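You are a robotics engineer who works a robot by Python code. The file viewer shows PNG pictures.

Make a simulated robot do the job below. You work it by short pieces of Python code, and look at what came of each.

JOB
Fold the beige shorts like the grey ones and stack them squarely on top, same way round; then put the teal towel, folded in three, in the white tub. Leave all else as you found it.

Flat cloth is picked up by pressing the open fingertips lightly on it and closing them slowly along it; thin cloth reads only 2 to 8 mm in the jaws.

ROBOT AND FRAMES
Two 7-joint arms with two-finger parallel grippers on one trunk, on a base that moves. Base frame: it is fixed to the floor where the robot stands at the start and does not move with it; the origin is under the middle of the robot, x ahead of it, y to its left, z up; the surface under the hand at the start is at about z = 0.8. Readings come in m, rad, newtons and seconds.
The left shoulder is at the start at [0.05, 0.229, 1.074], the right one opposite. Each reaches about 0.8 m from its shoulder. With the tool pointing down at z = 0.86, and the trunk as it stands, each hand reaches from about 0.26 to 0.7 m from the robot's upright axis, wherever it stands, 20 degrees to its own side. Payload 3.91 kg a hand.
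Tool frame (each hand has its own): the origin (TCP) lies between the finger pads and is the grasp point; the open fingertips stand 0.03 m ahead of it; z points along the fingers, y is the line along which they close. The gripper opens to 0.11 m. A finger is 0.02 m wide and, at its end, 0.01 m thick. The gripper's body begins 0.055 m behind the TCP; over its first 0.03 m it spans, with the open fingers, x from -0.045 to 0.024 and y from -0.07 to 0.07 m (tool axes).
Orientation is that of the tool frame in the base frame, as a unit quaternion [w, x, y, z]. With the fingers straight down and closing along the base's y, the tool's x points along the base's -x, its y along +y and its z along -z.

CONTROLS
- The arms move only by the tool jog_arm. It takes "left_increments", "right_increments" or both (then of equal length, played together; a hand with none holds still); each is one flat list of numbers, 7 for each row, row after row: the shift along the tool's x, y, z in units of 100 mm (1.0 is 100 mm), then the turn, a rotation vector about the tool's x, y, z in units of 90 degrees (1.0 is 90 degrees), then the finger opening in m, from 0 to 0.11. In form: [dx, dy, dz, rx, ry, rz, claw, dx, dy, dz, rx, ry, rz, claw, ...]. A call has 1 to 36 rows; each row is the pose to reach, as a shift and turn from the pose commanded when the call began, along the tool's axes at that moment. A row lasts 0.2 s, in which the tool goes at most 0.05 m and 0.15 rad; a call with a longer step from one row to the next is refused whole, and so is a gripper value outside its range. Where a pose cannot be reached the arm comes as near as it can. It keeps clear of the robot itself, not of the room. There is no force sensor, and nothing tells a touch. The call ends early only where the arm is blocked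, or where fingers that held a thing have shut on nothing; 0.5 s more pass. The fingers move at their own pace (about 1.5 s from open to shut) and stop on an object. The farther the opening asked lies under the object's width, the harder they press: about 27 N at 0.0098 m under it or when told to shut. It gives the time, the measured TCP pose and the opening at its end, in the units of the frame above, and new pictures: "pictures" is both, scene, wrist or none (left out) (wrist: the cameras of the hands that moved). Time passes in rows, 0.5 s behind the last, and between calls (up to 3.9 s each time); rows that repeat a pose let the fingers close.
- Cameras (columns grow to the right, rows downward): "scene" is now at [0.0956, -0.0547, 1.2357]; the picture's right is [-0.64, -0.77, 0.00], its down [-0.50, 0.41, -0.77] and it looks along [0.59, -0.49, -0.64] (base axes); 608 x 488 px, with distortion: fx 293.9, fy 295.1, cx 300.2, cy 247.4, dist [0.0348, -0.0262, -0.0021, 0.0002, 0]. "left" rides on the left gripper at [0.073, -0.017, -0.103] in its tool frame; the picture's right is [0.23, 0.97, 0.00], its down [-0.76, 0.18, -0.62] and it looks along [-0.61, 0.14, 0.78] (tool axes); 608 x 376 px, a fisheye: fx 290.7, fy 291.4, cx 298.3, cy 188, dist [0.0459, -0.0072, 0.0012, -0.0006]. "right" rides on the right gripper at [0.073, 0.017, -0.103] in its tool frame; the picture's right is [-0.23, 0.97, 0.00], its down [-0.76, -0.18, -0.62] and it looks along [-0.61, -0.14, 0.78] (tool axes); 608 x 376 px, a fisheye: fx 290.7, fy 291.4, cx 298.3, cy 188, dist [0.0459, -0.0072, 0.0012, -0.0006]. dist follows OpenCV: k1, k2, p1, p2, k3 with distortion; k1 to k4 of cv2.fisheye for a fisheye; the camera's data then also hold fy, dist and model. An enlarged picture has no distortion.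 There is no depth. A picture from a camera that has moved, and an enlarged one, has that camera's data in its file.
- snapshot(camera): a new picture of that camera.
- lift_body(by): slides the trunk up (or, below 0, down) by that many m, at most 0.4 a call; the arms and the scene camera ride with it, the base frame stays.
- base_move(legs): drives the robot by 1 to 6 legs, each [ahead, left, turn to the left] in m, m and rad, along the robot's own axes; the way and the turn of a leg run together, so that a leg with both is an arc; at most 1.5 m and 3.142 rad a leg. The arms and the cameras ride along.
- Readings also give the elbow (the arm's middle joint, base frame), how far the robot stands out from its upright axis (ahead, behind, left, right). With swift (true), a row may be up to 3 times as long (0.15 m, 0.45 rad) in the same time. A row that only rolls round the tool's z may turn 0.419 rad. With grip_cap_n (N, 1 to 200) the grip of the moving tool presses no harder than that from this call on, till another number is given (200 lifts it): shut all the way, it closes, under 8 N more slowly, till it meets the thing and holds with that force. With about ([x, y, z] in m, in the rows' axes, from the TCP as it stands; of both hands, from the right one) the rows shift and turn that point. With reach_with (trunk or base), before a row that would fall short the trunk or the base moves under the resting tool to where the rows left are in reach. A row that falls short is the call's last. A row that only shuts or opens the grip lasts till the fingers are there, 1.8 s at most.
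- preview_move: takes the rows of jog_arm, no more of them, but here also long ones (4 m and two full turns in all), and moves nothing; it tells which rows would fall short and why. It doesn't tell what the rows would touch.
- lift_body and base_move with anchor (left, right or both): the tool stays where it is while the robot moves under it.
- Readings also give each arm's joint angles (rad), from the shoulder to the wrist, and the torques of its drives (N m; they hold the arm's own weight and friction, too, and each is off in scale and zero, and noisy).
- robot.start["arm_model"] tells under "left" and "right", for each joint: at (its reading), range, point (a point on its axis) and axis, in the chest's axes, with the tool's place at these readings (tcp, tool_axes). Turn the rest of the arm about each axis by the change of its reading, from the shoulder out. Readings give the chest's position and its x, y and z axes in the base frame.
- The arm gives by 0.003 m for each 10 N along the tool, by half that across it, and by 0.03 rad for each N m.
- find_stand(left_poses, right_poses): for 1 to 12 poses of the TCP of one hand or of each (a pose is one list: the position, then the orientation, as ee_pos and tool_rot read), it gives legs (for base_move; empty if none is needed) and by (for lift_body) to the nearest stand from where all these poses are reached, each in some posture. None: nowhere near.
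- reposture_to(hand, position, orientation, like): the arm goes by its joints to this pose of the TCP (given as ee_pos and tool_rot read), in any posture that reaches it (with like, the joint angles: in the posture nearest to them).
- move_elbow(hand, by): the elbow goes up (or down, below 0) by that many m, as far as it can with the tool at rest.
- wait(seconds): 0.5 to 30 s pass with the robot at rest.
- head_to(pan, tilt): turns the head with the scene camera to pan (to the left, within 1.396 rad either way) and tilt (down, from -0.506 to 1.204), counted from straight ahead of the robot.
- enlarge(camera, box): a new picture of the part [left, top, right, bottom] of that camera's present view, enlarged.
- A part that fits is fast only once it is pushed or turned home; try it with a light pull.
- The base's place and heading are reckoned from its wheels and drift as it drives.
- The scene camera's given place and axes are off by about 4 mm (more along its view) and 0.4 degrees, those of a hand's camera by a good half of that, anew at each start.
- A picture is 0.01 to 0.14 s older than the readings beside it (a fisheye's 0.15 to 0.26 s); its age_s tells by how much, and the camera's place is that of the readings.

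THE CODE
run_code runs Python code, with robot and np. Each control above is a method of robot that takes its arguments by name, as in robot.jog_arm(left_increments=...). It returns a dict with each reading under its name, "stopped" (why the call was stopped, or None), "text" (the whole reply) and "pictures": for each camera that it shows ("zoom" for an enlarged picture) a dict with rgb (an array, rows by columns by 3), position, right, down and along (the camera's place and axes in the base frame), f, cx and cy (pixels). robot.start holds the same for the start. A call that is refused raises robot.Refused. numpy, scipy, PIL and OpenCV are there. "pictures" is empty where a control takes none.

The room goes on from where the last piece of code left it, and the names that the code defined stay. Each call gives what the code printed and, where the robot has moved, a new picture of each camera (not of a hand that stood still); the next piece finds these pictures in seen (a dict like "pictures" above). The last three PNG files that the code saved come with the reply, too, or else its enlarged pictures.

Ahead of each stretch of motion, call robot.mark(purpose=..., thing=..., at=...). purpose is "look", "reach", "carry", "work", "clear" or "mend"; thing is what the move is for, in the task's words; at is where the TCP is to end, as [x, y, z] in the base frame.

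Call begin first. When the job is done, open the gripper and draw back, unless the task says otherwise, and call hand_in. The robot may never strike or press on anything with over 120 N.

Request:
begin()

```text
The code runs in /workdir/runs/start0.
clock: 0.0
left_ee_pos: [0.4169, -0.0363, 1.0388]
left_tool_rot: [0.001, -0.001, 1.0, 0.0]
left_gripper_width: 0.11
left_joint angles: [1.826, 0.122, -1.389, 1.475, -1.333, 1.801, -1.737]
left_joint torques: [14.56, 1.89, 5.97, -1.52, -0.07, 0.08, -0.02]
left_elbow: [0.3488, 0.247, 1.156]
right_ee_pos: [0.3971, -0.4322, 1.0382]
right_tool_rot: [0.003, -0.001, 1.0, -0.001]
right_gripper_width: 0.11
right_joint angles: [-0.246, 2.046, 0.368, 1.714, 2.035, -1.587, 0.291]
right_joint torques: [7.77, 9.63, 5.36, -2.91, -0.03, 0.0, -0.01]
right_elbow: [0.1039, -0.5008, 1.2129]
trunk travel left (down, up): [-0.294, 0.209]
robot x, y, heading: [-0.0023, -0.0014, 0.001]
stands out: [0.46, 0.3, 0.31, 0.57]
chest position: [-0.0, 0.0001, 1.0742]
chest axes: [[1.0, 0.0, 0.0], [0.0, 1.0, 0.0], [0.0, 0.0, 1.0]]
head pan, tilt: [-0.689, 0.7]
at 0 s; pictures: scene, right, left
```

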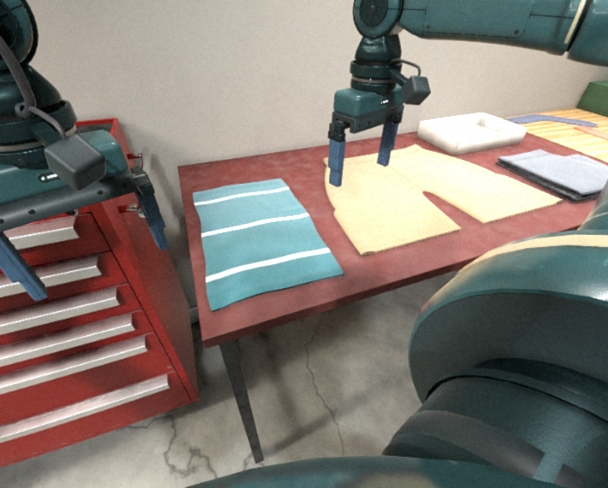

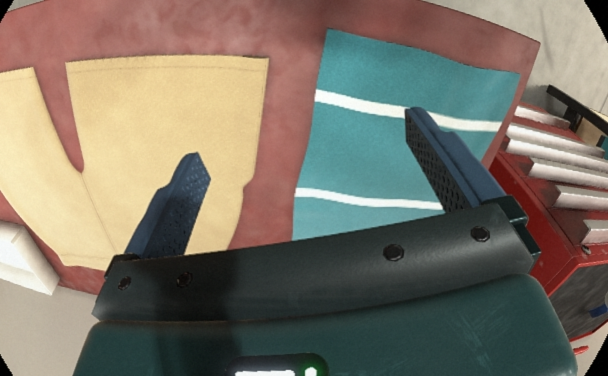

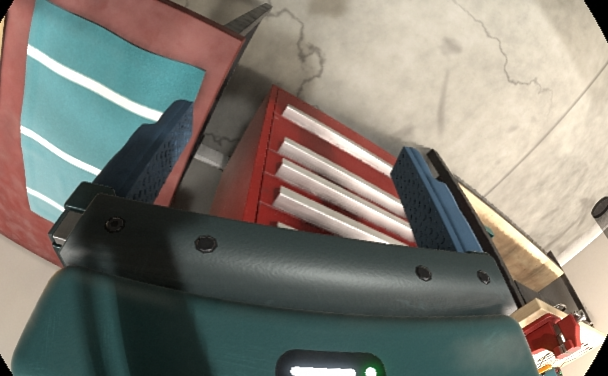

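```python
print(robot.start.keys())
for k,v in robot.start.items():
    if k not in('pictures','text'): print(k,v)
for k,p in robot.start['pictures'].items():
    print(k,{a:b for a,b in p.items() if a!='rgb'})
r=robot.enlarge(camera='scene',box=[400,80,608,240])
r=robot.enlarge(camera='scene',box=[300,110,580,280])
```

```text
dict_keys(['stopped', 'text', 'clock', 'left_ee_pos', 'left_tool_rot', 'left_gripper_width', 'left_joint angles', 'left_joint torques', 'left_elbow', 'right_ee_pos', 'right_tool_rot', 'right_gripper_width', 'right_joint angles', 'right_joint torques', 'right_elbow', 'trunk travel left (down, up)', 'robot x, y, heading', 'stands out', 'chest position', 'chest axes', 'head pan, tilt', 'pictures', 'arm_model'])
stopped None
clock 0.0
left_ee_pos [0.4169, -0.0363, 1.0388]
left_tool_rot [0.001, -0.001, 1.0, 0.0]
left_gripper_width 0.11
left_joint angles [1.826, 0.122, -1.389, 1.475, -1.333, 1.801, -1.737]
left_joint torques [14.56, 1.89, 5.97, -1.52, -0.07, 0.08, -0.02]
left_elbow [0.3488, 0.247, 1.156]
right_ee_pos [0.3971, -0.4322, 1.0382]
right_tool_rot [0.003, -0.001, 1.0, -0.001]
right_gripper_width 0.11
right_joint angles [-0.246, 2.046, 0.368, 1.714, 2.035, -1.587, 0.291]
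right_joint torques [7.77, 9.63, 5.36, -2.91, -0.03, 0.0, -0.01]
right_elbow [0.1039, -0.5008, 1.2129]
trunk travel left (down, up) [-0.294, 0.209]
robot x, y, heading [-0.0023, -0.0014, 0.001]
stands out [0.46, 0.3, 0.31, 0.57]
chest position [-0.0, 0.0001, 1.0742]
chest axes [[1.0, 0.0, 0.0], [0.0, 1.0, 0.0], [0.0, 0.0, 1.0]]
head pan, tilt [-0.689, 0.7]
arm_model {'left': {'at': [1.82614, 0.12252, -1.38911, 1.4755, -1.33343, 1.80048, -1.73678], 'range': [[-1.15192, 2.96706], [-0.40143, 2.56563], [-2.56563, 2.56563], [0.03491, 2.51327], [-2.86234, 2.86234], [-2.00713, 2.00713], [-3.00197, 3.00197]], 'point': [[0.05, 0.1646, 0.0], [0.05, 0.229, 0.0], [0.1393, 0.2404, 0.0233], [0.3491, 0.2474, 0.0818], [0.3836, 0.1595, 0.1083], [0.4166, -0.0364, 0.1548], [0.4167, -0.0364, 0.0998]], 'axis': [[0.0, -1.0, 0.0], [-0.2525, 0.0, 0.9676], [-0.9603, -0.1223, -0.2506], [0.2697, -0.1793, -0.9461], [-0.1617, 0.9601, -0.228], [0.9861, 0.1664, 0.0011], [-0.0011, 0.0002, 1.0]], 'slides': [False, False, False, False, False, False, False], 'tcp': [0.4168, -0.0364, -0.0352], 'tool_axes': [[-1.0, -0.0012, -0.0011], [-0.0012, 1.0, -0.0002], [0.0011, -0.0002, -1.0]]}, 'right': {'at': [-0.24557, 2.04518, 0.36809, 1.71374, 2.03488, -1.5865, 0.29182], 'range': [[-1.15192, 2.96706], [-0.40143, 2.56563], [-2.56563, 2.56563], [0.03491, 2.51327], [-2.86234, 2.86234], [-2.00713, 2.00713], [-3.00197, 3.00197]], 'point': [[0.05, -0.1646, 0.0], [0.05, -0.229, 0.0], [0.0603, -0.3117, 0.0412], [0.1041, -0.5015, 0.139], [0.2009, -0.4908, 0.1499], [0.3962, -0.4318, 0.154], [0.3964, -0.4319, 0.099]], 'axis': [[0.0, -1.0, 0.0], [-0.97, 0.0, 0.243], [0.111, -0.8896, 0.443], [-0.1474, 0.4261, 0.8926], [0.957, 0.2895, 0.0198], [0.2895, -0.9572, 0.0034], [0.0049, -0.002, -1.0]], 'slides': [False, False, False,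 False, False, False, False], 'tcp': [0.3971, -0.4322, -0.036], 'tool_axes': [[-1.0, -0.0019, -0.0049], [-0.0019, 1.0, -0.002], [0.0049, -0.002, -1.0]]}}
scene {'position': array([ 0.0956, -0.0547,  1.2357]), 'right': array([-0.636 , -0.7716,  0.    ]), 'down': array([-0.4967,  0.4094, -0.7653]), 'along': array([ 0.5905, -0.4867, -0.6437]), 'f': 293.9, 'cx': 300.2, 'cy': 247.4, 'fy': 295.1, 'dist': array([ 0.0348, -0.0262, -0.0021,  0.0002,  0.    ]), 'model': 'radial', 'age_s': 0.105}
right {'position': array([ 0.3232, -0.4155,  1.1403]), 'right': array([2.252e-01, 9.744e-01, 7.000e-04]), 'down': array([ 0.7583, -0.1757,  0.6279]), 'along': array([ 0.6119, -0.1408, -0.7784]), 'f': 290.7, 'cx': 298.3, 'cy': 188.0, 'fy': 291.4, 'dist': array([ 0.0459, -0.0072,  0.0012, -0.0006]), 'model': 'fisheye', 'age_s': 0.247}
left {'position': array([ 0.3432, -0.0543,  1.1419]), 'right': array([-2.285e-01,  9.736e-01,  7.000e-04]), 'down': array([0.7601, 0.178 , 0.625 ]), 'along': array([ 0.6083,  0.1435, -0.7806]), 'f': 290.7, 'cx': 298.3, 'cy': 188.0, 'fy': 291.4, 'dist': array([ 0.0459, -0.0072,  0.0012, -0.0006]), 'model': 'fisheye', 'age_s': 0.225}
at 0 s; pictures: 002_zoom.png, 003_zoom.png
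```

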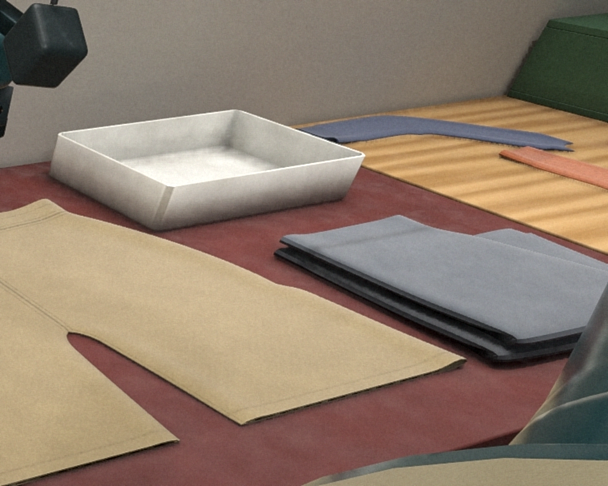

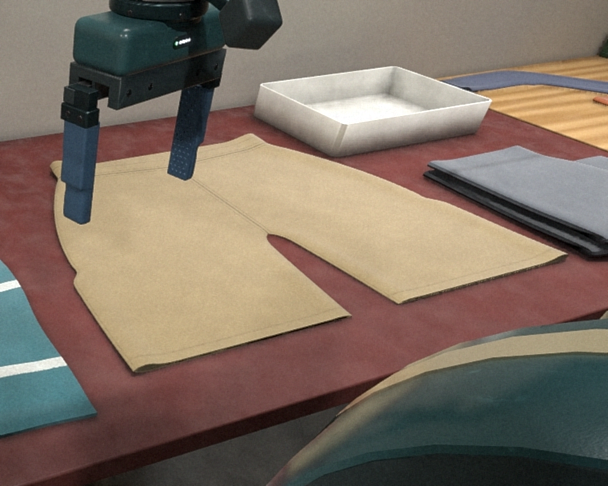

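```python
import cv2, PIL.Image as Image
from scipy.spatial.transform import Rotation as Rot
np.set_printoptions(precision=4,suppress=True,linewidth=160)
def Kof(p): return np.array([[p['f'],0,p['cx']],[0,p.get('fy',p['f']),p['cy']],[0,0,1.]])
def Rof(p): return np.array([p['right'],p['down'],p['along']])
def proj(p,P):
    P=np.asarray(P,float).reshape(-1,3)
    c=(P-p['position'])@Rof(p).T
    m=p.get('model',None)
    if m=='fisheye':
        r=np.hypot(c[:,0],c[:,1]); th=np.arctan2(r,c[:,2]); k=p['dist']
        td=th*(1+k[0]*th**2+k[1]*th**4+k[2]*th**6+k[3]*th**8)
        x=c[:,0]/np.maximum(r,1e-9)*td; y=c[:,1]/np.maximum(r,1e-9)*td
        bad=th>1.5
    else:
        x=c[:,0]/c[:,2]; y=c[:,1]/c[:,2]; bad=(c[:,2]<=0)
        if m=='radial':
            k1,k2,p1,p2,k3=p['dist']; r2=x*x+y*y; bad=bad|(r2>2.2)
            s=1+k1*r2+k2*r2**2+k3*r2**3
            x,y=x*s+2*p1*x*y+p2*(r2+2*x*x), y*s+p1*(r2+2*y*y)+2*p2*x*y
    uv=np.stack([p['f']*x+p['cx'],p.get('fy',p['f'])*y+p['cy']],1)
    uv[bad]=-1000
    return uv
def ray(p,uv):
    uv=np.asarray(uv,float).reshape(-1,1,2); m=p.get('model',None)
    if m=='fisheye':
        x=(uv[:,0,0]-p['cx'])/p['f']; y=(uv[:,0,1]-p['cy'])/p['fy']; td=np.hypot(x,y); th=td.copy(); k=p['dist']
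        for i in range(30): th=td/(1+k[0]*th**2+k[1]*th**4+k[2]*th**6+k[3]*th**8)
        d=np.stack([x/td*np.sin(th),y/td*np.sin(th),np.cos(th)],1)
    else:
        n=cv2.undistortPoints(uv,Kof(p),np.asarray(p['dist']) if m=='radial' else None)[:,0]
        d=np.c_[n,np.ones(len(n))]
    d=d@Rof(p); return d/np.linalg.norm(d,axis=1,keepdims=True)
def onz(p,uv,z):
    d=ray(p,uv); t=(z-p['position'][2])/d[:,2]; return p['position']+d*t[:,None]
def tri(obs):
    A=np.zeros((3,3));b=np.zeros(3)
    for p,uv in obs:
        d=ray(p,uv)[0]; M=np.eye(3)-np.outer(d,d); A+=M; b+=M@p['position']
    X=np.linalg.solve(A,b)
    return X,[float(np.linalg.norm(np.cross(X-p['position'],ray(p,uv)[0]))) for p,uv in obs]
def ortho(p,xr,yr,z,res=0.001,grid=0.1):
    # picture: up=+x, left=+y
    xs=np.arange(xr[1],xr[0],-res); ys=np.arange(yr[1],yr[0],-res)
    X,Y=np.meshgrid(xs,ys,indexing='ij')
    uv=proj(p,np.c_[X.ravel(),Y.ravel(),np.full(X.size,z)]).astype(np.float32)
    im=cv2.remap(np.ascontiguousarray(p['rgb']),uv[:,0].reshape(X.shape),uv[:,1].reshape(X.shape),cv2.INTER_CUBIC)
    if grid:
        ov=im.copy()
        for x in np.arange(np.ceil(xr[0]/grid)*grid,xr[1],grid):
            r=int(round((xr[1]-x)/res)); cv2.line(ov,(0,r),(im.shape[1],r),(0,255,255),1); cv2.putText(im,'%.2f'%x,(2,r-2),0,0.4,(255,255,0),1);cv2.putText(ov,'%.2f'%x,(2,r-2),0,0.4,(255,255,0),1)
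        for y in np.arange(np.ceil(yr[0]/grid)*grid,yr[1],grid):
            c=int(round((yr[1]-y)/res)); cv2.line(ov,(c,0),(c,im.shape[0]),(0,255,255),1); cv2.putText(im,'%.2f'%y,(c+2,12),0,0.4,(255,255,0),1);cv2.putText(ov,'%.2f'%y,(c+2,12),0,0.4,(255,255,0),1)
        im=cv2.addWeighted(im,0.65,ov,0.35,0)
    return im
def save(n,im): Image.fromarray(im).save(n)
S0=robot.start['pictures']
for nm,a,b in [('towel near R',(343,273),(328,29)),('towel near L',(211,310),(520,71)),('leg1 outer',(361,254),(269,57)),('leg1 inner',(461,229),(66,62)),('crotch',(423,192),(81,173)),('table corner',(203,341),(540,41))]:
    print(nm,tri([(S0['scene'],a),(S0['right'],b)]))
save('o1.png',ortho(S0['scene'],(0.1,1.0),(-1.7,0.0),0.8,0.0015))
save('o2.png',ortho(S0['right'],(0.1,1.0),(-1.2,0.0),0.8,0.0015))
```

```text
towel near R (array([ 0.3738, -0.3953,  0.8053]), [0.0025924198111530864, 0.002592419811153086])
towel near L (array([ 0.4554, -0.1429,  0.8086]), [0.0004586005993808128, 0.00045860059938096834])
leg1 outer (array([ 0.3896, -0.467 ,  0.8065]), [0.0033340681048264825, 0.003334068104826453])
leg1 inner (array([ 0.3023, -0.748 ,  0.7897]), [0.0013213111999181145, 0.0013213111999178175])
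crotch (array([ 0.4864, -0.8734,  0.7693]), [0.0022762227585147008, 0.00227622275851482])
table corner (array([ 0.4149, -0.1048,  0.7997]), [0.002444100210831639, 0.0024441002108317334])
at 0 s; pictures: o1.png, o2.png
```

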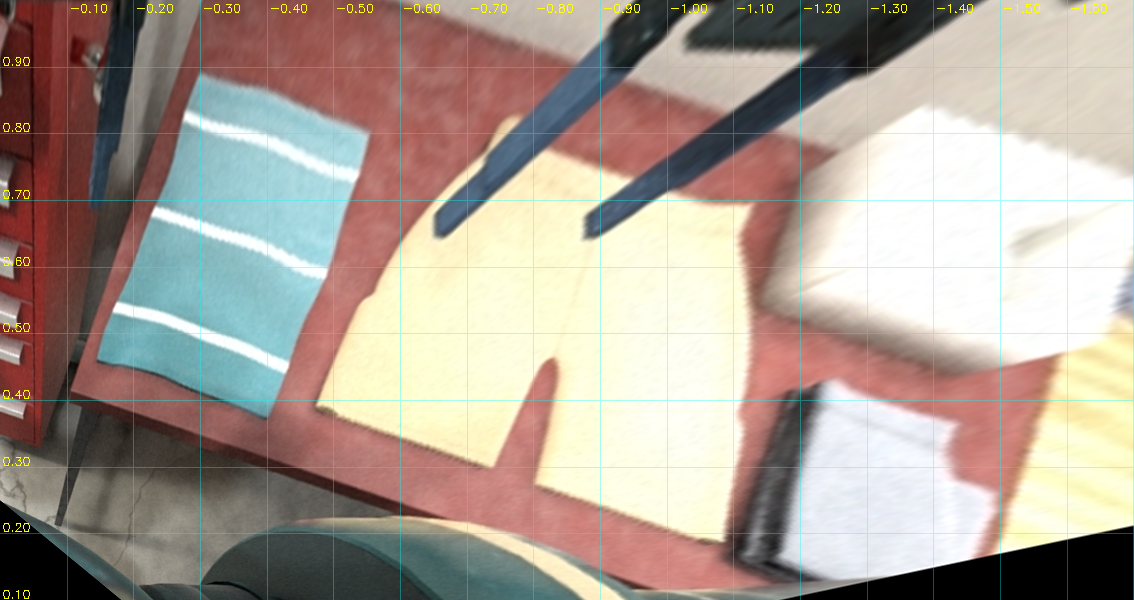

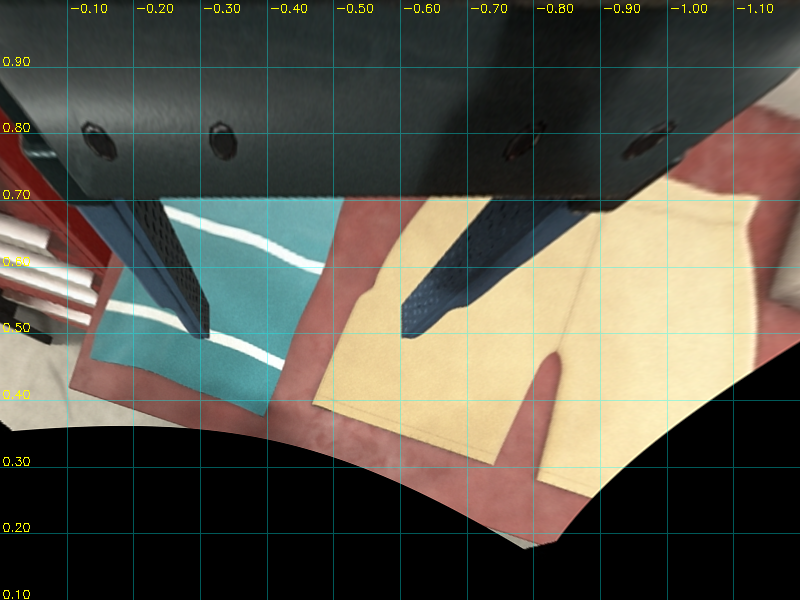

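```python
robot.mark(purpose="look",thing="grey shorts and the floor along the table",at=[0.397,-0.432,1.038])
r=robot.head_to(pan=-1.35,tilt=0.65)
print(r['text'])
```

```text
clock: 1.4
left_ee_pos: [0.4169, -0.0363, 1.0388]
left_tool_rot: [0.001, -0.001, 1.0, 0.0]
left_gripper_width: 0.11
left_joint angles: [1.826, 0.122, -1.389, 1.475, -1.333, 1.801, -1.737]
left_joint torques: [15.6, 1.8, 6.01, -1.85, -0.05, 0.01, -0.03]
left_elbow: [0.3488, 0.247, 1.156]
right_ee_pos: [0.3971, -0.4322, 1.0382]
right_tool_rot: [0.003, -0.001, 1.0, -0.001]
right_gripper_width: 0.11
right_joint angles: [-0.246, 2.046, 0.368, 1.714, 2.035, -1.587, 0.291]
right_joint torques: [7.69, 9.18, 5.45, -2.79, -0.01, 0.0, -0.03]
right_elbow: [0.1039, -0.5008, 1.2129]
trunk travel left (down, up): [-0.294, 0.209]
robot x, y, heading: [-0.0023, -0.0014, 0.001]
stands out: [0.46, 0.3, 0.31, 0.57]
chest position: [-0.0, 0.0001, 1.0742]
chest axes: [[1.0, 0.0, 0.0], [0.0, 1.0, 0.0], [0.0, 0.0, 1.0]]
head pan, tilt: [-1.347, 0.649]
at 1 s; pictures: scene
```

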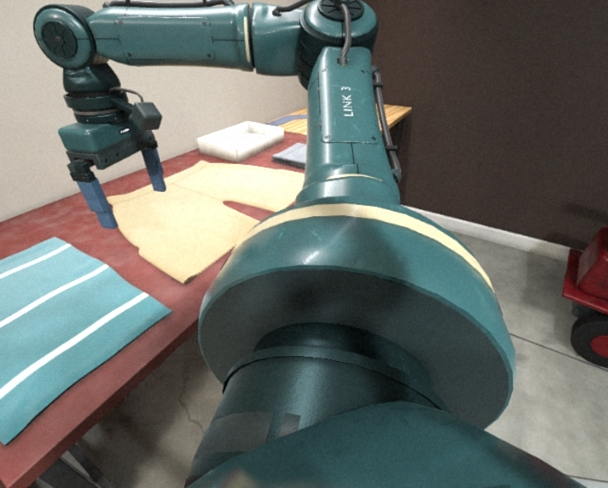

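```python
p=seen['scene']
print(onz(p,[(575,352),(600,365),(405,215),(565,258),(510,335)],0))
print(onz(p,[(563,293)],0.3))
e=onz(S0['scene'],[(203,341),(450,264),(179,167),(320,146)],0.80);print(e)
e2=onz(S0['right'],[(540,41),(440,0)],0.80);print(e2)
d=e[1]-e[0];print(np.degrees(np.arctan2(d[0],-d[1])))
d=e[2]-e[0];print(np.degrees(np.arctan2(d[1],d[0])))
d=e[3]-e[2];print(np.degrees(np.arctan2(d[0],-d[1])))
print(onz(S0['scene'],[(259,461)],0))
```

```text
[[-1.037  -1.1678  0.    ]
 [-1.119  -1.1148  0.    ]
 [-0.3236 -2.2889  0.    ]
 [-1.3158 -1.9475  0.    ]
 [-0.7671 -1.2071  0.    ]]
[[-0.8652 -1.2244  0.3   ]]
[[ 0.4119 -0.1055  0.8   ]
 [ 0.2483 -0.5964  0.8   ]
 [ 1.077  -0.3351  0.8   ]
 [ 0.9133 -0.8276  0.8   ]]
[[ 0.4171 -0.1031  0.8   ]
 [ 0.3604 -0.2586  0.8   ]]
-18.427721435135965
-19.047810463482115
-18.385346665825175
[[ 0.4286 -0.1426  0.    ]]
at 1 s; pictures: none, as the robot has not moved
```

```python
A=np.radians(-18.6)
RT=np.array([[np.cos(A),-np.sin(A),0],[np.sin(A),np.cos(A),0],[0,0,1.]])  # table->base
def T2B(p): return np.asarray(p,float)@RT.T
def B2T(p): return np.asarray(p,float)@RT
def camT(p):
    q=dict(p)
    for k in('position','right','down','along'): q[k]=B2T(p[k])
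    return q
def R2(t): return np.array([[np.cos(t),-np.sin(t)],[np.sin(t),np.cos(t)]])
def arc_disp(l):
    t=l[2]; s=np.sinc(t/2/np.pi); return R2(t/2)@np.array(l[:2])*s
cur=np.array(r['robot x, y, heading'])
tgt=T2B([0.10,-0.76,0])[:2]
l1=[0.0,-0.3,A-cur[2]]
p1=cur[:2]+R2(cur[2])@arc_disp(l1)
l2=list(R2(-A)@(tgt-p1))+[0]
print(l1,l2,tgt)
robot.mark(purpose="reach",thing="beige shorts",at=list(T2B([0.5,-1.19,1.038])))
r=robot.base_move(legs=[l1,l2])
print(r['stopped'],r['robot x, y, heading'])
r=robot.head_to(pan=-0.25,tilt=0.75)
print(r['text'])
```

```text
[0.0, -0.3, np.float64(-0.3256312408709453)] [np.float64(0.0533187222679865), np.float64(-0.46321326500036675), 0] [-0.1476 -0.7522]
None [-0.1376, -0.7497, -0.319]
clock: 10.4
left_ee_pos: [0.2482, -0.9113, 1.039]
left_tool_rot: [0.001, 0.156, 0.988, 0.0]
left_gripper_width: 0.11
left_joint angles: [1.826, 0.122, -1.389, 1.475, -1.333, 1.801, -1.737]
left_joint torques: [15.21, 1.59, 5.82, -1.76, -0.05, -0.03, 0.0]
left_elbow: [0.272, -0.6212, 1.156]
right_ee_pos: [0.1066, -1.2815, 1.0381]
right_tool_rot: [0.003, 0.156, 0.988, -0.001]
right_gripper_width: 0.11
right_joint angles: [-0.246, 2.046, 0.368, 1.714, 2.035, -1.587, 0.291]
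right_joint torques: [7.62, 9.47, 5.63, -2.8, -0.04, -0.03, -0.03]
right_elbow: [-0.194, -1.2562, 1.213]
trunk travel left (down, up): [-0.294, 0.209]
robot x, y, heading: [-0.1376, -0.7494, -0.319]
stands out: [0.46, 0.3, 0.31, 0.57]
chest position: [-0.137, -0.7471, 1.074]
chest axes: [[0.9507, -0.3102, 0.0], [0.3102, 0.9507, 0.0], [0.0, 0.0, 1.0]]
head pan, tilt: [-0.248, 0.749]
at 10 s; pictures: scene, right, left
```

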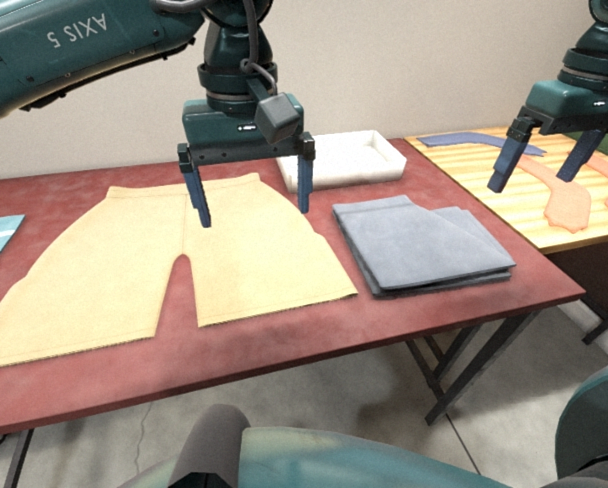

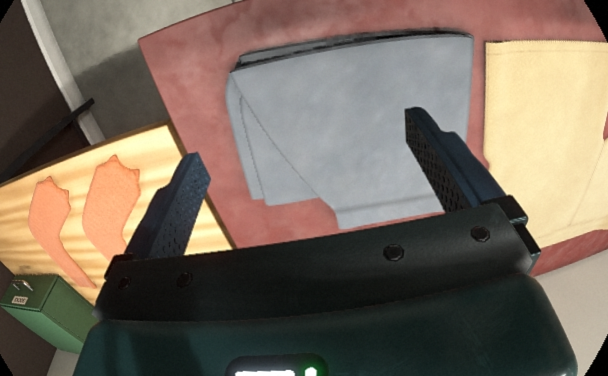

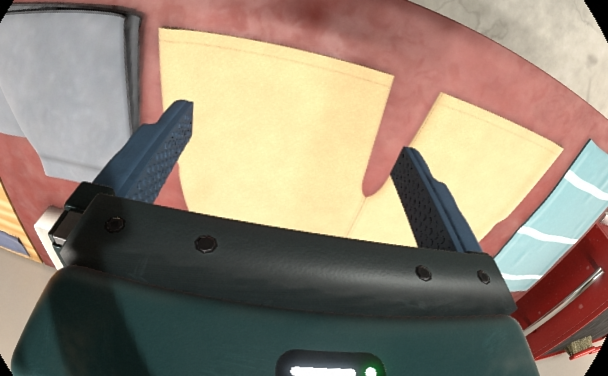

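```python
S1=dict(seen)
z1=robot.enlarge(camera='scene',box=[320,170,530,320])['pictures']['zoom']
z2=robot.enlarge(camera='right',box=[200,10,500,240])['pictures']['zoom']
z3=robot.enlarge(camera='left',box=[0,0,200,200])['pictures']['zoom']
print({k:v for k,v in z1.items() if k!='rgb'})
```

```text
{'position': array([-0.0383, -0.8013,  1.2315]), 'right': array([-0.5342, -0.8454,  0.    ]), 'down': array([-0.5756,  0.3637, -0.7324]), 'along': array([ 0.6191, -0.3912, -0.6809]), 'f': 860.7, 'cx': -57.8, 'cy': 249.7, 'age_s': 0.1}
at 10 s; pictures: 009_zoom.png, 010_zoom.png, 011_zoom.png
```

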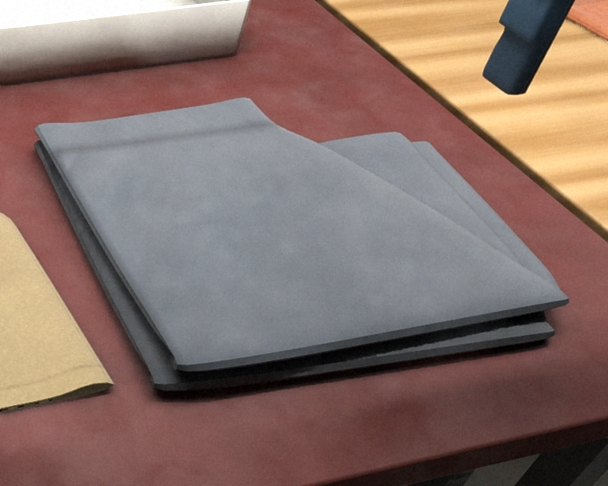

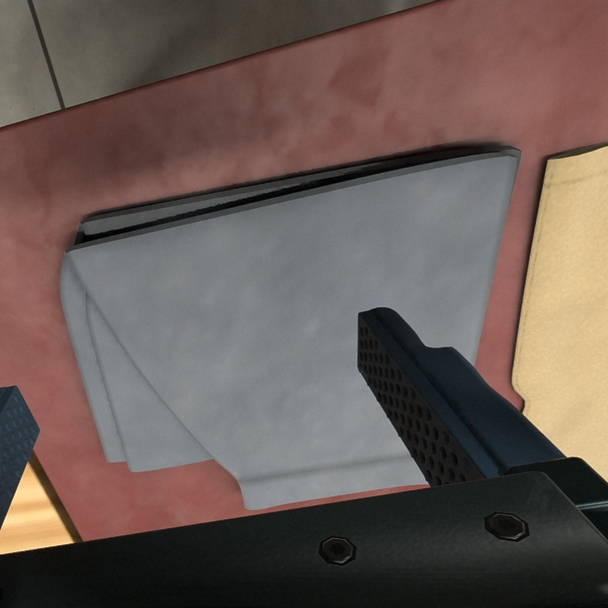

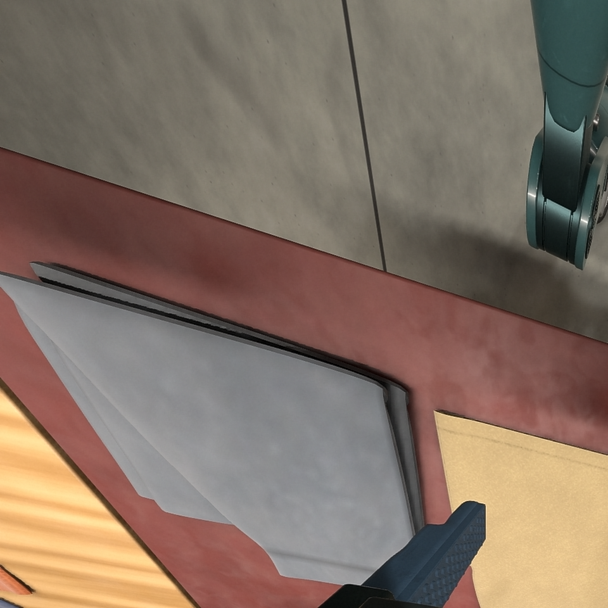

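```python
save('o1.png',ortho(camT(S1['scene']),(0.35,1.2),(-1.5,-0.2),0.803,0.0012))
za=robot.enlarge(camera='scene',box=[360,250,440,310])['pictures']['zoom']
zb=robot.enlarge(camera='scene',box=[450,230,530,300])['pictures']['zoom']
zc=robot.enlarge(camera='scene',box=[320,185,400,255])['pictures']['zoom']
zd=robot.enlarge(camera='right',box=[215,35,295,115])['pictures']['zoom']
def brt(im,g=0.6): return (255*(im/255.)**g).astype(np.uint8)
def pad(im,h=608,w=608):
    o=np.zeros((h,w,3),np.uint8); o[:min(h,im.shape[0]),:min(w,im.shape[1])]=im[:h,:w]; return o
save('o2.png',brt(np.vstack([np.hstack([pad(za['rgb']),pad(zb['rgb'])]),np.hstack([pad(zc['rgb']),pad(zd['rgb'])])])))
save('o3.png',np.hstack([ortho(camT(z1),(0.42,0.9),(-1.45,-0.92),0.825,0.001),ortho(camT(z2),(0.42,0.9),(-1.45,-0.92),0.825,0.001)]))
```

```text
at 10 s; pictures: o1.png, o2.png, o3.png
```

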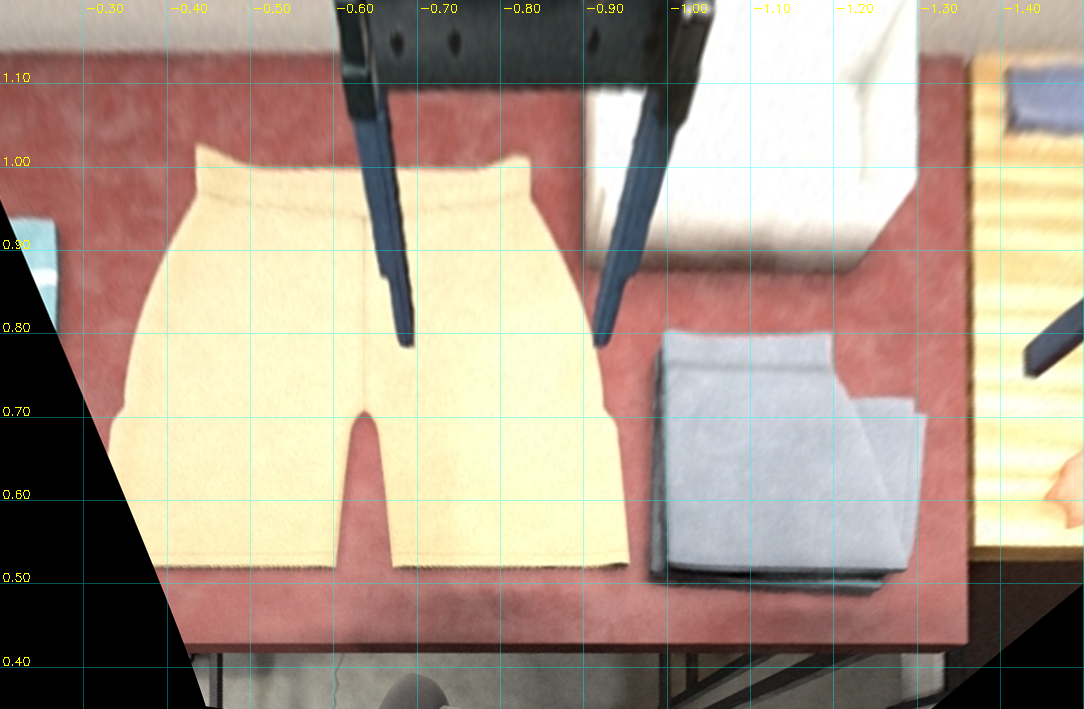

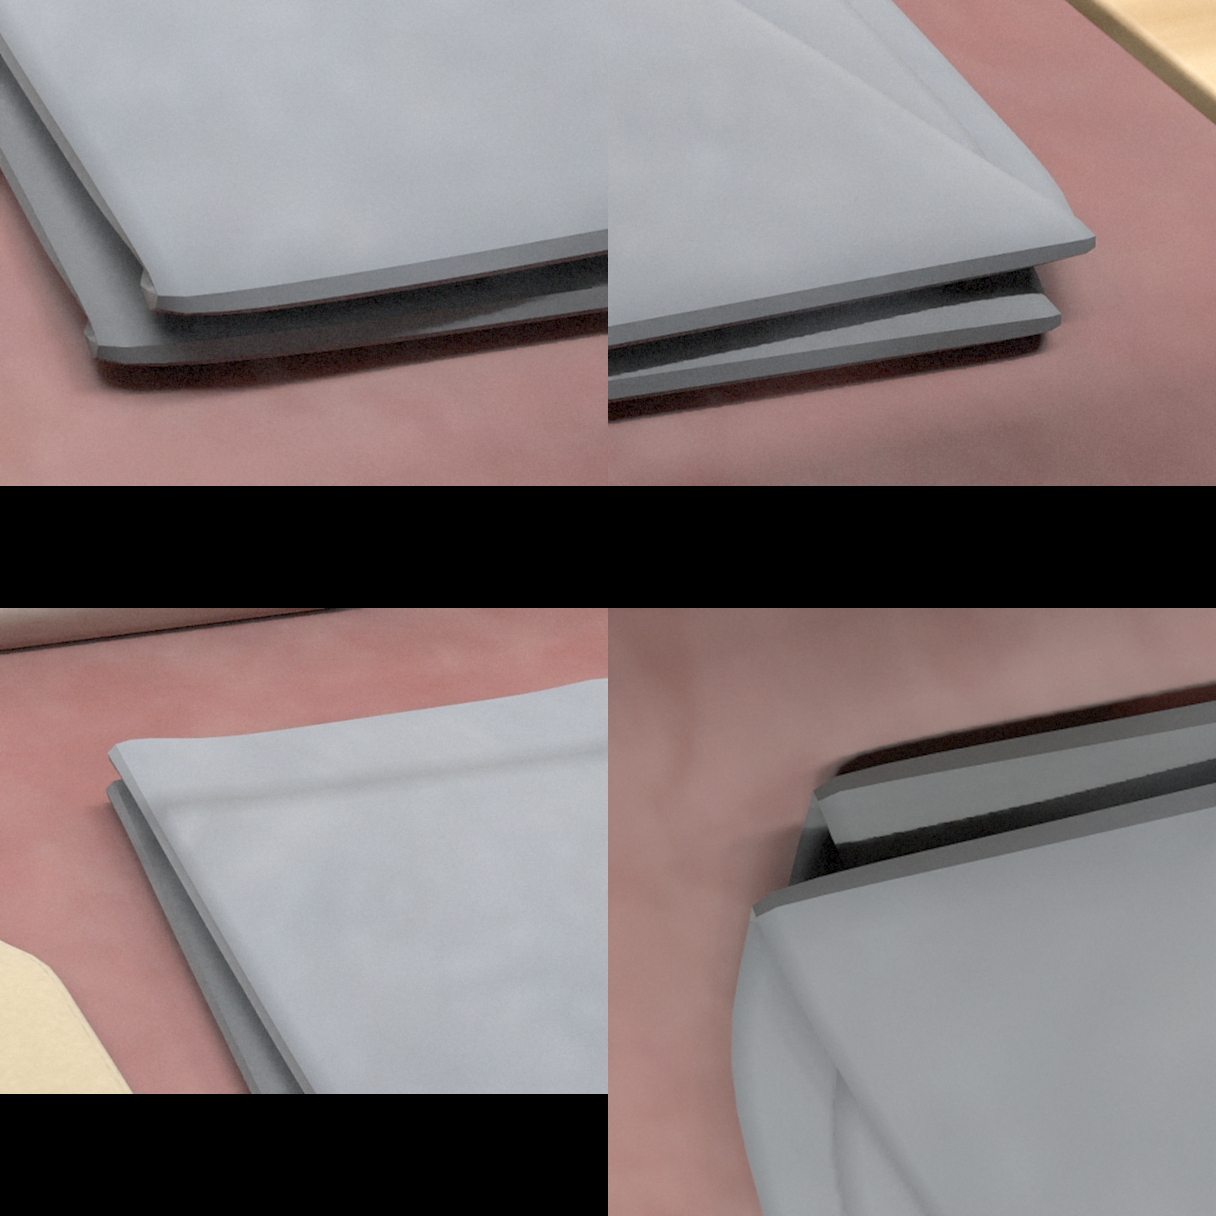

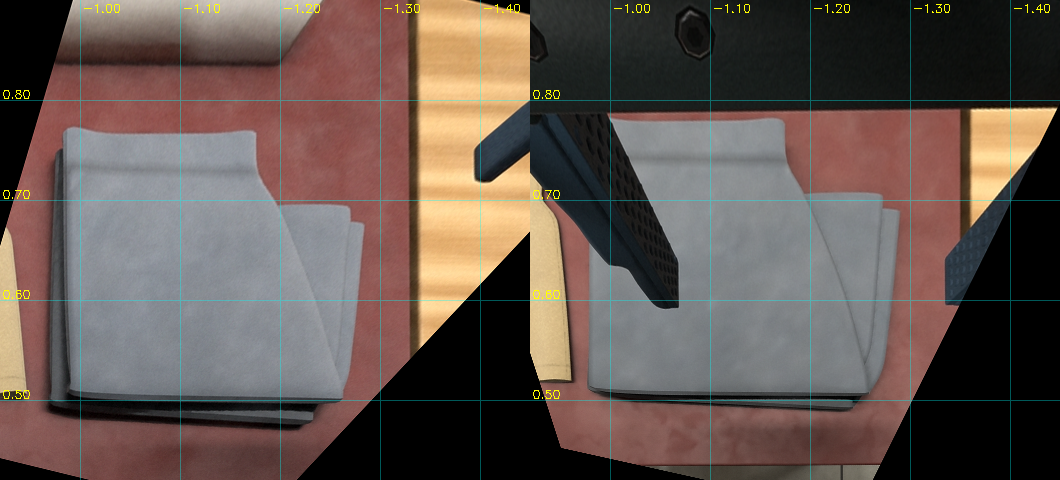

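```python
Z1,Z2,Z3=camT(z1),camT(z2),camT(z3)
print('top near-left',tri([(Z1,(178,365)),(Z2,(517,153)),(Z3,(384,388))]))
print('top near-right',tri([(Z1,(568,298)),(Z2,(65,253))]))
print('top waist right',tri([(Z1,(251,98)),(Z2,(246,509)),(Z3,(281,576))]))
print('top hem outer',tri([(Z1,(402,133)),(Z2,(130,471)),(Z3,(163,512))]))
print('low hem outer',tri([(Z1,(428,141)),(Z2,(107,462)),(Z3,(139,496))]))
print('low near-right',tri([(Z1,(554,331)),(Z2,(82,220)),(Z3,(31,264))]))
print('low near-left',tri([(Z1,(156,386)),(Z3,(407,391))]))
print('beige hem R',tri([(Z1,(113,384)),(Z2,(548,158)),(Z3,(435,410))]))
print('top waist left', onz(Z1,[(37,126)],0.83))
zt=robot.enlarge(camera='scene',box=[265,110,425,210])['pictures']['zoom']
zw=robot.enlarge(camera='scene',box=[90,150,290,270])['pictures']['zoom']
zh=robot.enlarge(camera='scene',box=[120,280,260,360])['pictures']['zoom']
```

```text
top near-left (array([ 0.509 , -0.9843,  0.8309]), [0.003478387668874186, 0.002486543738294671, 0.001626183961024816])
top near-right (array([ 0.5051, -1.2602,  0.8254]), [0.003474208648398648, 0.0034742086483988315])
top waist right (array([ 0.7734, -1.1747,  0.8258]), [0.006387355913047254, 0.004050732697320449, 0.002961449497493643])
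top hem outer (array([ 0.7034, -1.2749,  0.8211]), [0.006730589065113471, 0.004534417051033923, 0.002347428327153706])
low hem outer (array([ 0.6905, -1.2931,  0.818 ]), [0.005170744611502633, 0.0043528900757869495, 0.0010216467213275237])
low near-right (array([ 0.4923, -1.2459,  0.8111]), [0.003760671880901402, 0.0026243404014710675, 0.0015002115625660872])
low near-left (array([ 0.5113, -0.9775,  0.8059]), [0.0018252266513075, 0.0018252266513073864])
beige hem R (array([ 0.5211, -0.9512,  0.8077]), [0.003334753356803739, 0.0028908431017179315, 0.0016337137170706003])
top waist left [[ 0.7637 -0.9833  0.83  ]]
at 10 s; pictures: 016_zoom.png, 017_zoom.png, 018_zoom.png
```

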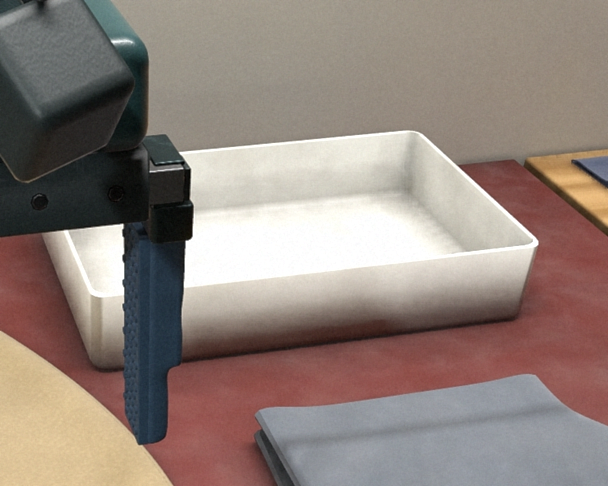

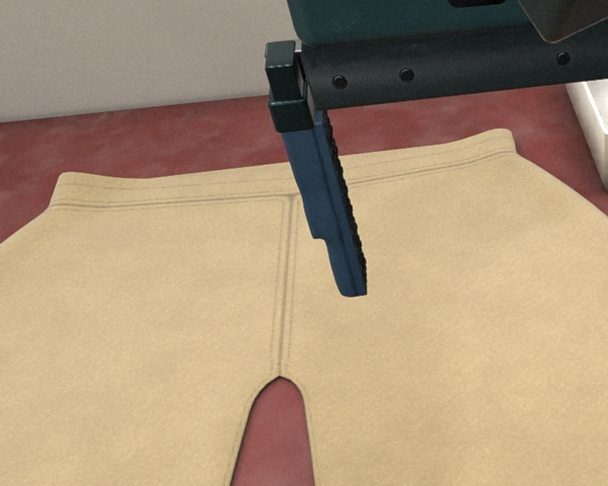

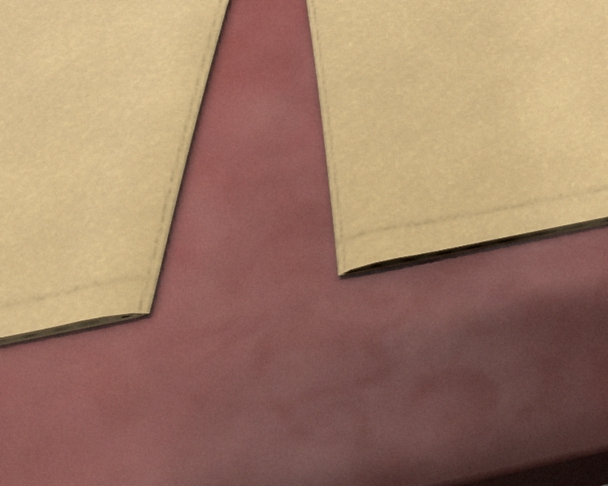

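```python
from scipy.optimize import least_squares
AM=robot.start['arm_model']
def fk(h,q,pts=False):
    m=AM[h]; R=np.eye(3); t=np.zeros(3); P=[]
    for i in range(7):
        a=np.array(m['axis'][i]);a/=np.linalg.norm(a); p=np.array(m['point'][i])
        P.append(R@p+t)
        Ri=Rot.from_rotvec(a*(q[i]-m['at'][i])).as_matrix()
        t=R@(p-Ri@p)+t; R=R@Ri
    x=R@np.array(m['tcp'])+t; Rt=R@np.array(m['tool_axes']).T
    return (x,Rt,P) if pts else (x,Rt)
for h in('left','right'):
    P=np.array(AM[h]['point']); print(h,np.linalg.norm(P[3]-P[1]),np.linalg.norm(P[5]-P[3]),np.linalg.norm(P[5]-AM[h]['tcp']))
    x,R,P=fk(h,np.zeros(7),True); print(x,R,np.array(P))
s=camT(S1['scene'])
print('beige pts',onz(camT(zw),[(63,172),(510,129),(280,378),(294,195),(50,206),(516,151),(287,165)],0.807))
print(onz(camT(zh),[(149,314),(340,275)],0.805))
print('left cam',onz(camT(S1['left']),[(563,149),(443,92),(394,75),(159,27),(366,197)],0.805))
print('S0 right',onz(camT(S0['right']),[(269,57),(66,62),(34,67),(81,173)],0.805))
T=camT(zt)
print('tub bottom',onz(T,[(97,370),(520,318)],0.80))
for z in(0.86,0.87,0.88): print(z,onz(T,[(95,296),(538,243),(413,131)],z))
T0=camT(S0['scene'])
print('table edge', onz(s,[(0,428),(300,362),(585,291),(405,138)],0.80), onz(T0,[(203,341),(450,264)],0.80))
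```

```text
left 0.3106293772327402 0.30071197182686293 0.19000010526312874
[ 0.05    0.2291 -0.8   ] [[-1.      0.0001  0.    ]
 [ 0.0001  1.      0.    ]
 [-0.      0.     -1.    ]] [[ 0.05    0.1646  0.    ]
 [ 0.05    0.229   0.    ]
 [ 0.05    0.229  -0.093 ]
 [ 0.07    0.2291 -0.31  ]
 [ 0.05    0.2291 -0.406 ]
 [ 0.05    0.2291 -0.61  ]
 [ 0.0501  0.229  -0.665 ]]
right 0.31065102607266565 0.30067507379229164 0.190002552614432
[ 0.0503 -0.229  -0.8   ] [[-1.     -0.0001  0.0002]
 [-0.0001  1.      0.0002]
 [-0.0002  0.0002 -1.    ]] [[ 0.05   -0.1646  0.    ]
 [ 0.05   -0.229   0.    ]
 [ 0.05   -0.229  -0.093 ]
 [ 0.0701 -0.2289 -0.31  ]
 [ 0.0501 -0.229  -0.406 ]
 [ 0.0503 -0.229  -0.61  ]
 [ 0.0502 -0.229  -0.665 ]]
beige pts [[ 1.0169 -0.4409  0.807 ]
 [ 0.9997 -0.8357  0.807 ]
 [ 0.6997 -0.6397  0.807 ]
 [ 0.9301 -0.6409  0.807 ]
 [ 0.9612 -0.442   0.807 ]
 [ 0.958  -0.8356  0.807 ]
 [ 0.9822 -0.6331  0.807 ]]
[[ 0.5172 -0.6043  0.805 ]
 [ 0.5174 -0.6723  0.805 ]]
left cam [[ 0.5201 -0.3099  0.805 ]
 [ 0.5177 -0.5959  0.805 ]
 [ 0.5184 -0.6682  0.805 ]
 [ 0.5215 -0.9517  0.805 ]
 [ 0.7068 -0.6327  0.805 ]]
S0 right [[ 0.5209 -0.316   0.805 ]
 [ 0.5217 -0.597   0.805 ]
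 [ 0.5227 -0.6644  0.805 ]
 [ 0.7112 -0.6336  0.805 ]]
tub bottom [[ 0.8788 -0.9056  0.8   ]
 [ 0.8733 -1.2273  0.8   ]]
0.86 [[ 0.8745 -0.9047  0.86  ]
 [ 0.8736 -1.2261  0.86  ]
 [ 1.0825 -1.2236  0.86  ]]
0.87 [[ 0.8569 -0.9011  0.87  ]
 [ 0.856  -1.2139  0.87  ]
 [ 1.0593 -1.2114  0.87  ]]
0.88 [[ 0.8393 -0.8975  0.88  ]
 [ 0.8384 -1.2017  0.88  ]
 [ 1.0361 -1.1992  0.88  ]]
table edge [[ 0.4266 -0.4193  0.8   ]
 [ 0.423  -0.8209  0.8   ]
 [ 0.4304 -1.3631  0.8   ]
 [ 1.1307 -1.3744  0.8   ]] [[ 0.424   0.0314  0.8   ]
 [ 0.4256 -0.4861  0.8   ]]
at 10 s; pictures: none, as the robot has not moved
```

```python
print('robot T',B2T([*r['robot x, y, heading'][:2],0]))
print('wheel?',onz(Z3,[(560,262),(535,240),(585,265)],0.0),onz(Z3,[(560,262)],0.08))
print('legs',onz(s,[(430,423),(440,392),(585,343),(10,485)],0))
a=robot.enlarge(camera='left',box=[0,0,608,120])['pictures']['zoom']
b=robot.enlarge(camera='left',box=[380,0,608,200])['pictures']['zoom']
c=robot.enlarge(camera='scene',box=[380,290,608,488])['pictures']['zoom']
for k in (a,b): print({kk:v for kk,v in k.items() if kk!='rgb'})
```

```text
robot T [ 0.1086 -0.7541  0.    ]
wheel? [[ 0.2491 -0.9382  0.    ]
 [ 0.2273 -1.0084  0.    ]
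 [ 0.2382 -0.8711  0.    ]] [[ 0.2634 -0.9287  0.08  ]]
legs [[ 0.4593 -1.3282  0.    ]
 [ 0.5492 -1.4281  0.    ]
 [ 0.581  -2.188   0.    ]
 [ 0.6064  0.1282  0.    ]]
{'position': array([ 0.1728, -0.9056,  1.1419]), 'right': array([0.0845, 0.9964, 0.0011]), 'down': array([ 0.778 , -0.0668,  0.6247]), 'along': array([ 0.6225, -0.0519, -0.7809]), 'f': 141.7, 'cx': 303.8, 'cy': 303.8, 'age_s': 0.221}
{'position': array([ 0.1728, -0.9056,  1.1419]), 'right': array([0.0845, 0.9964, 0.0011]), 'down': array([ 0.778 , -0.0668,  0.6247]), 'along': array([ 0.6225, -0.0519, -0.7809]), 'f': 275.4, 'cx': 17.3, 'cy': 590.3, 'age_s': 0.221}
at 10 s; pictures: 019_zoom.png, 020_zoom.png, 021_zoom.png
```

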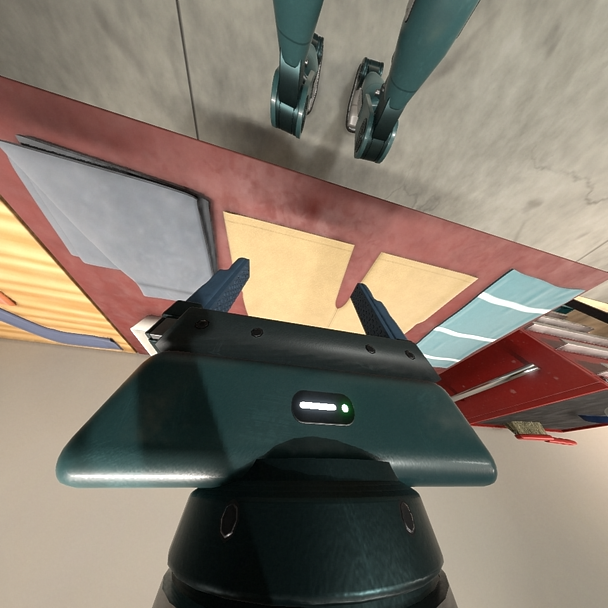

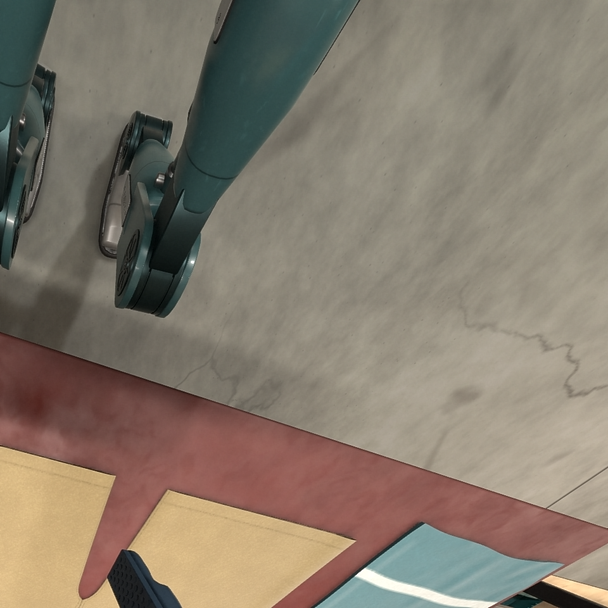

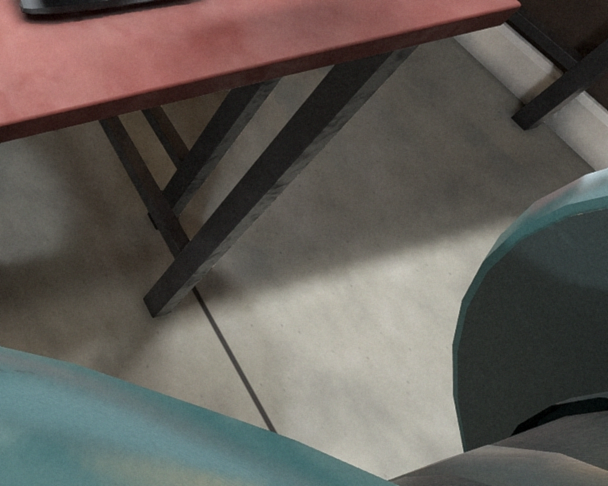

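```python
def zero_axes(h):
    m=AM[h]; R=np.eye(3); out=[]
    for i in range(7):
        a=np.array(m['axis'][i]);a/=np.linalg.norm(a); out.append(R@a)
        R=R@Rot.from_rotvec(a*(0-m['at'][i])).as_matrix()
    return np.array(out)
for h in('left','right'): print(h,np.round(zero_axes(h),2))
import scipy; print(scipy.__version__)
import time
```

```text
left [[ 0. -1.  0.]
 [ 1.  0. -0.]
 [ 0. -0.  1.]
 [-0. -1. -0.]
 [-0. -0.  1.]
 [-0. -1.  0.]
 [-0. -0.  1.]]
right [[ 0. -1.  0.]
 [-1.  0. -0.]
 [ 0.  0. -1.]
 [-0. -1. -0.]
 [ 0.  0. -1.]
 [ 0. -1. -0.]
 [ 0.  0. -1.]]
1.16.1
at 10 s; pictures: none, as the robot has not moved
```

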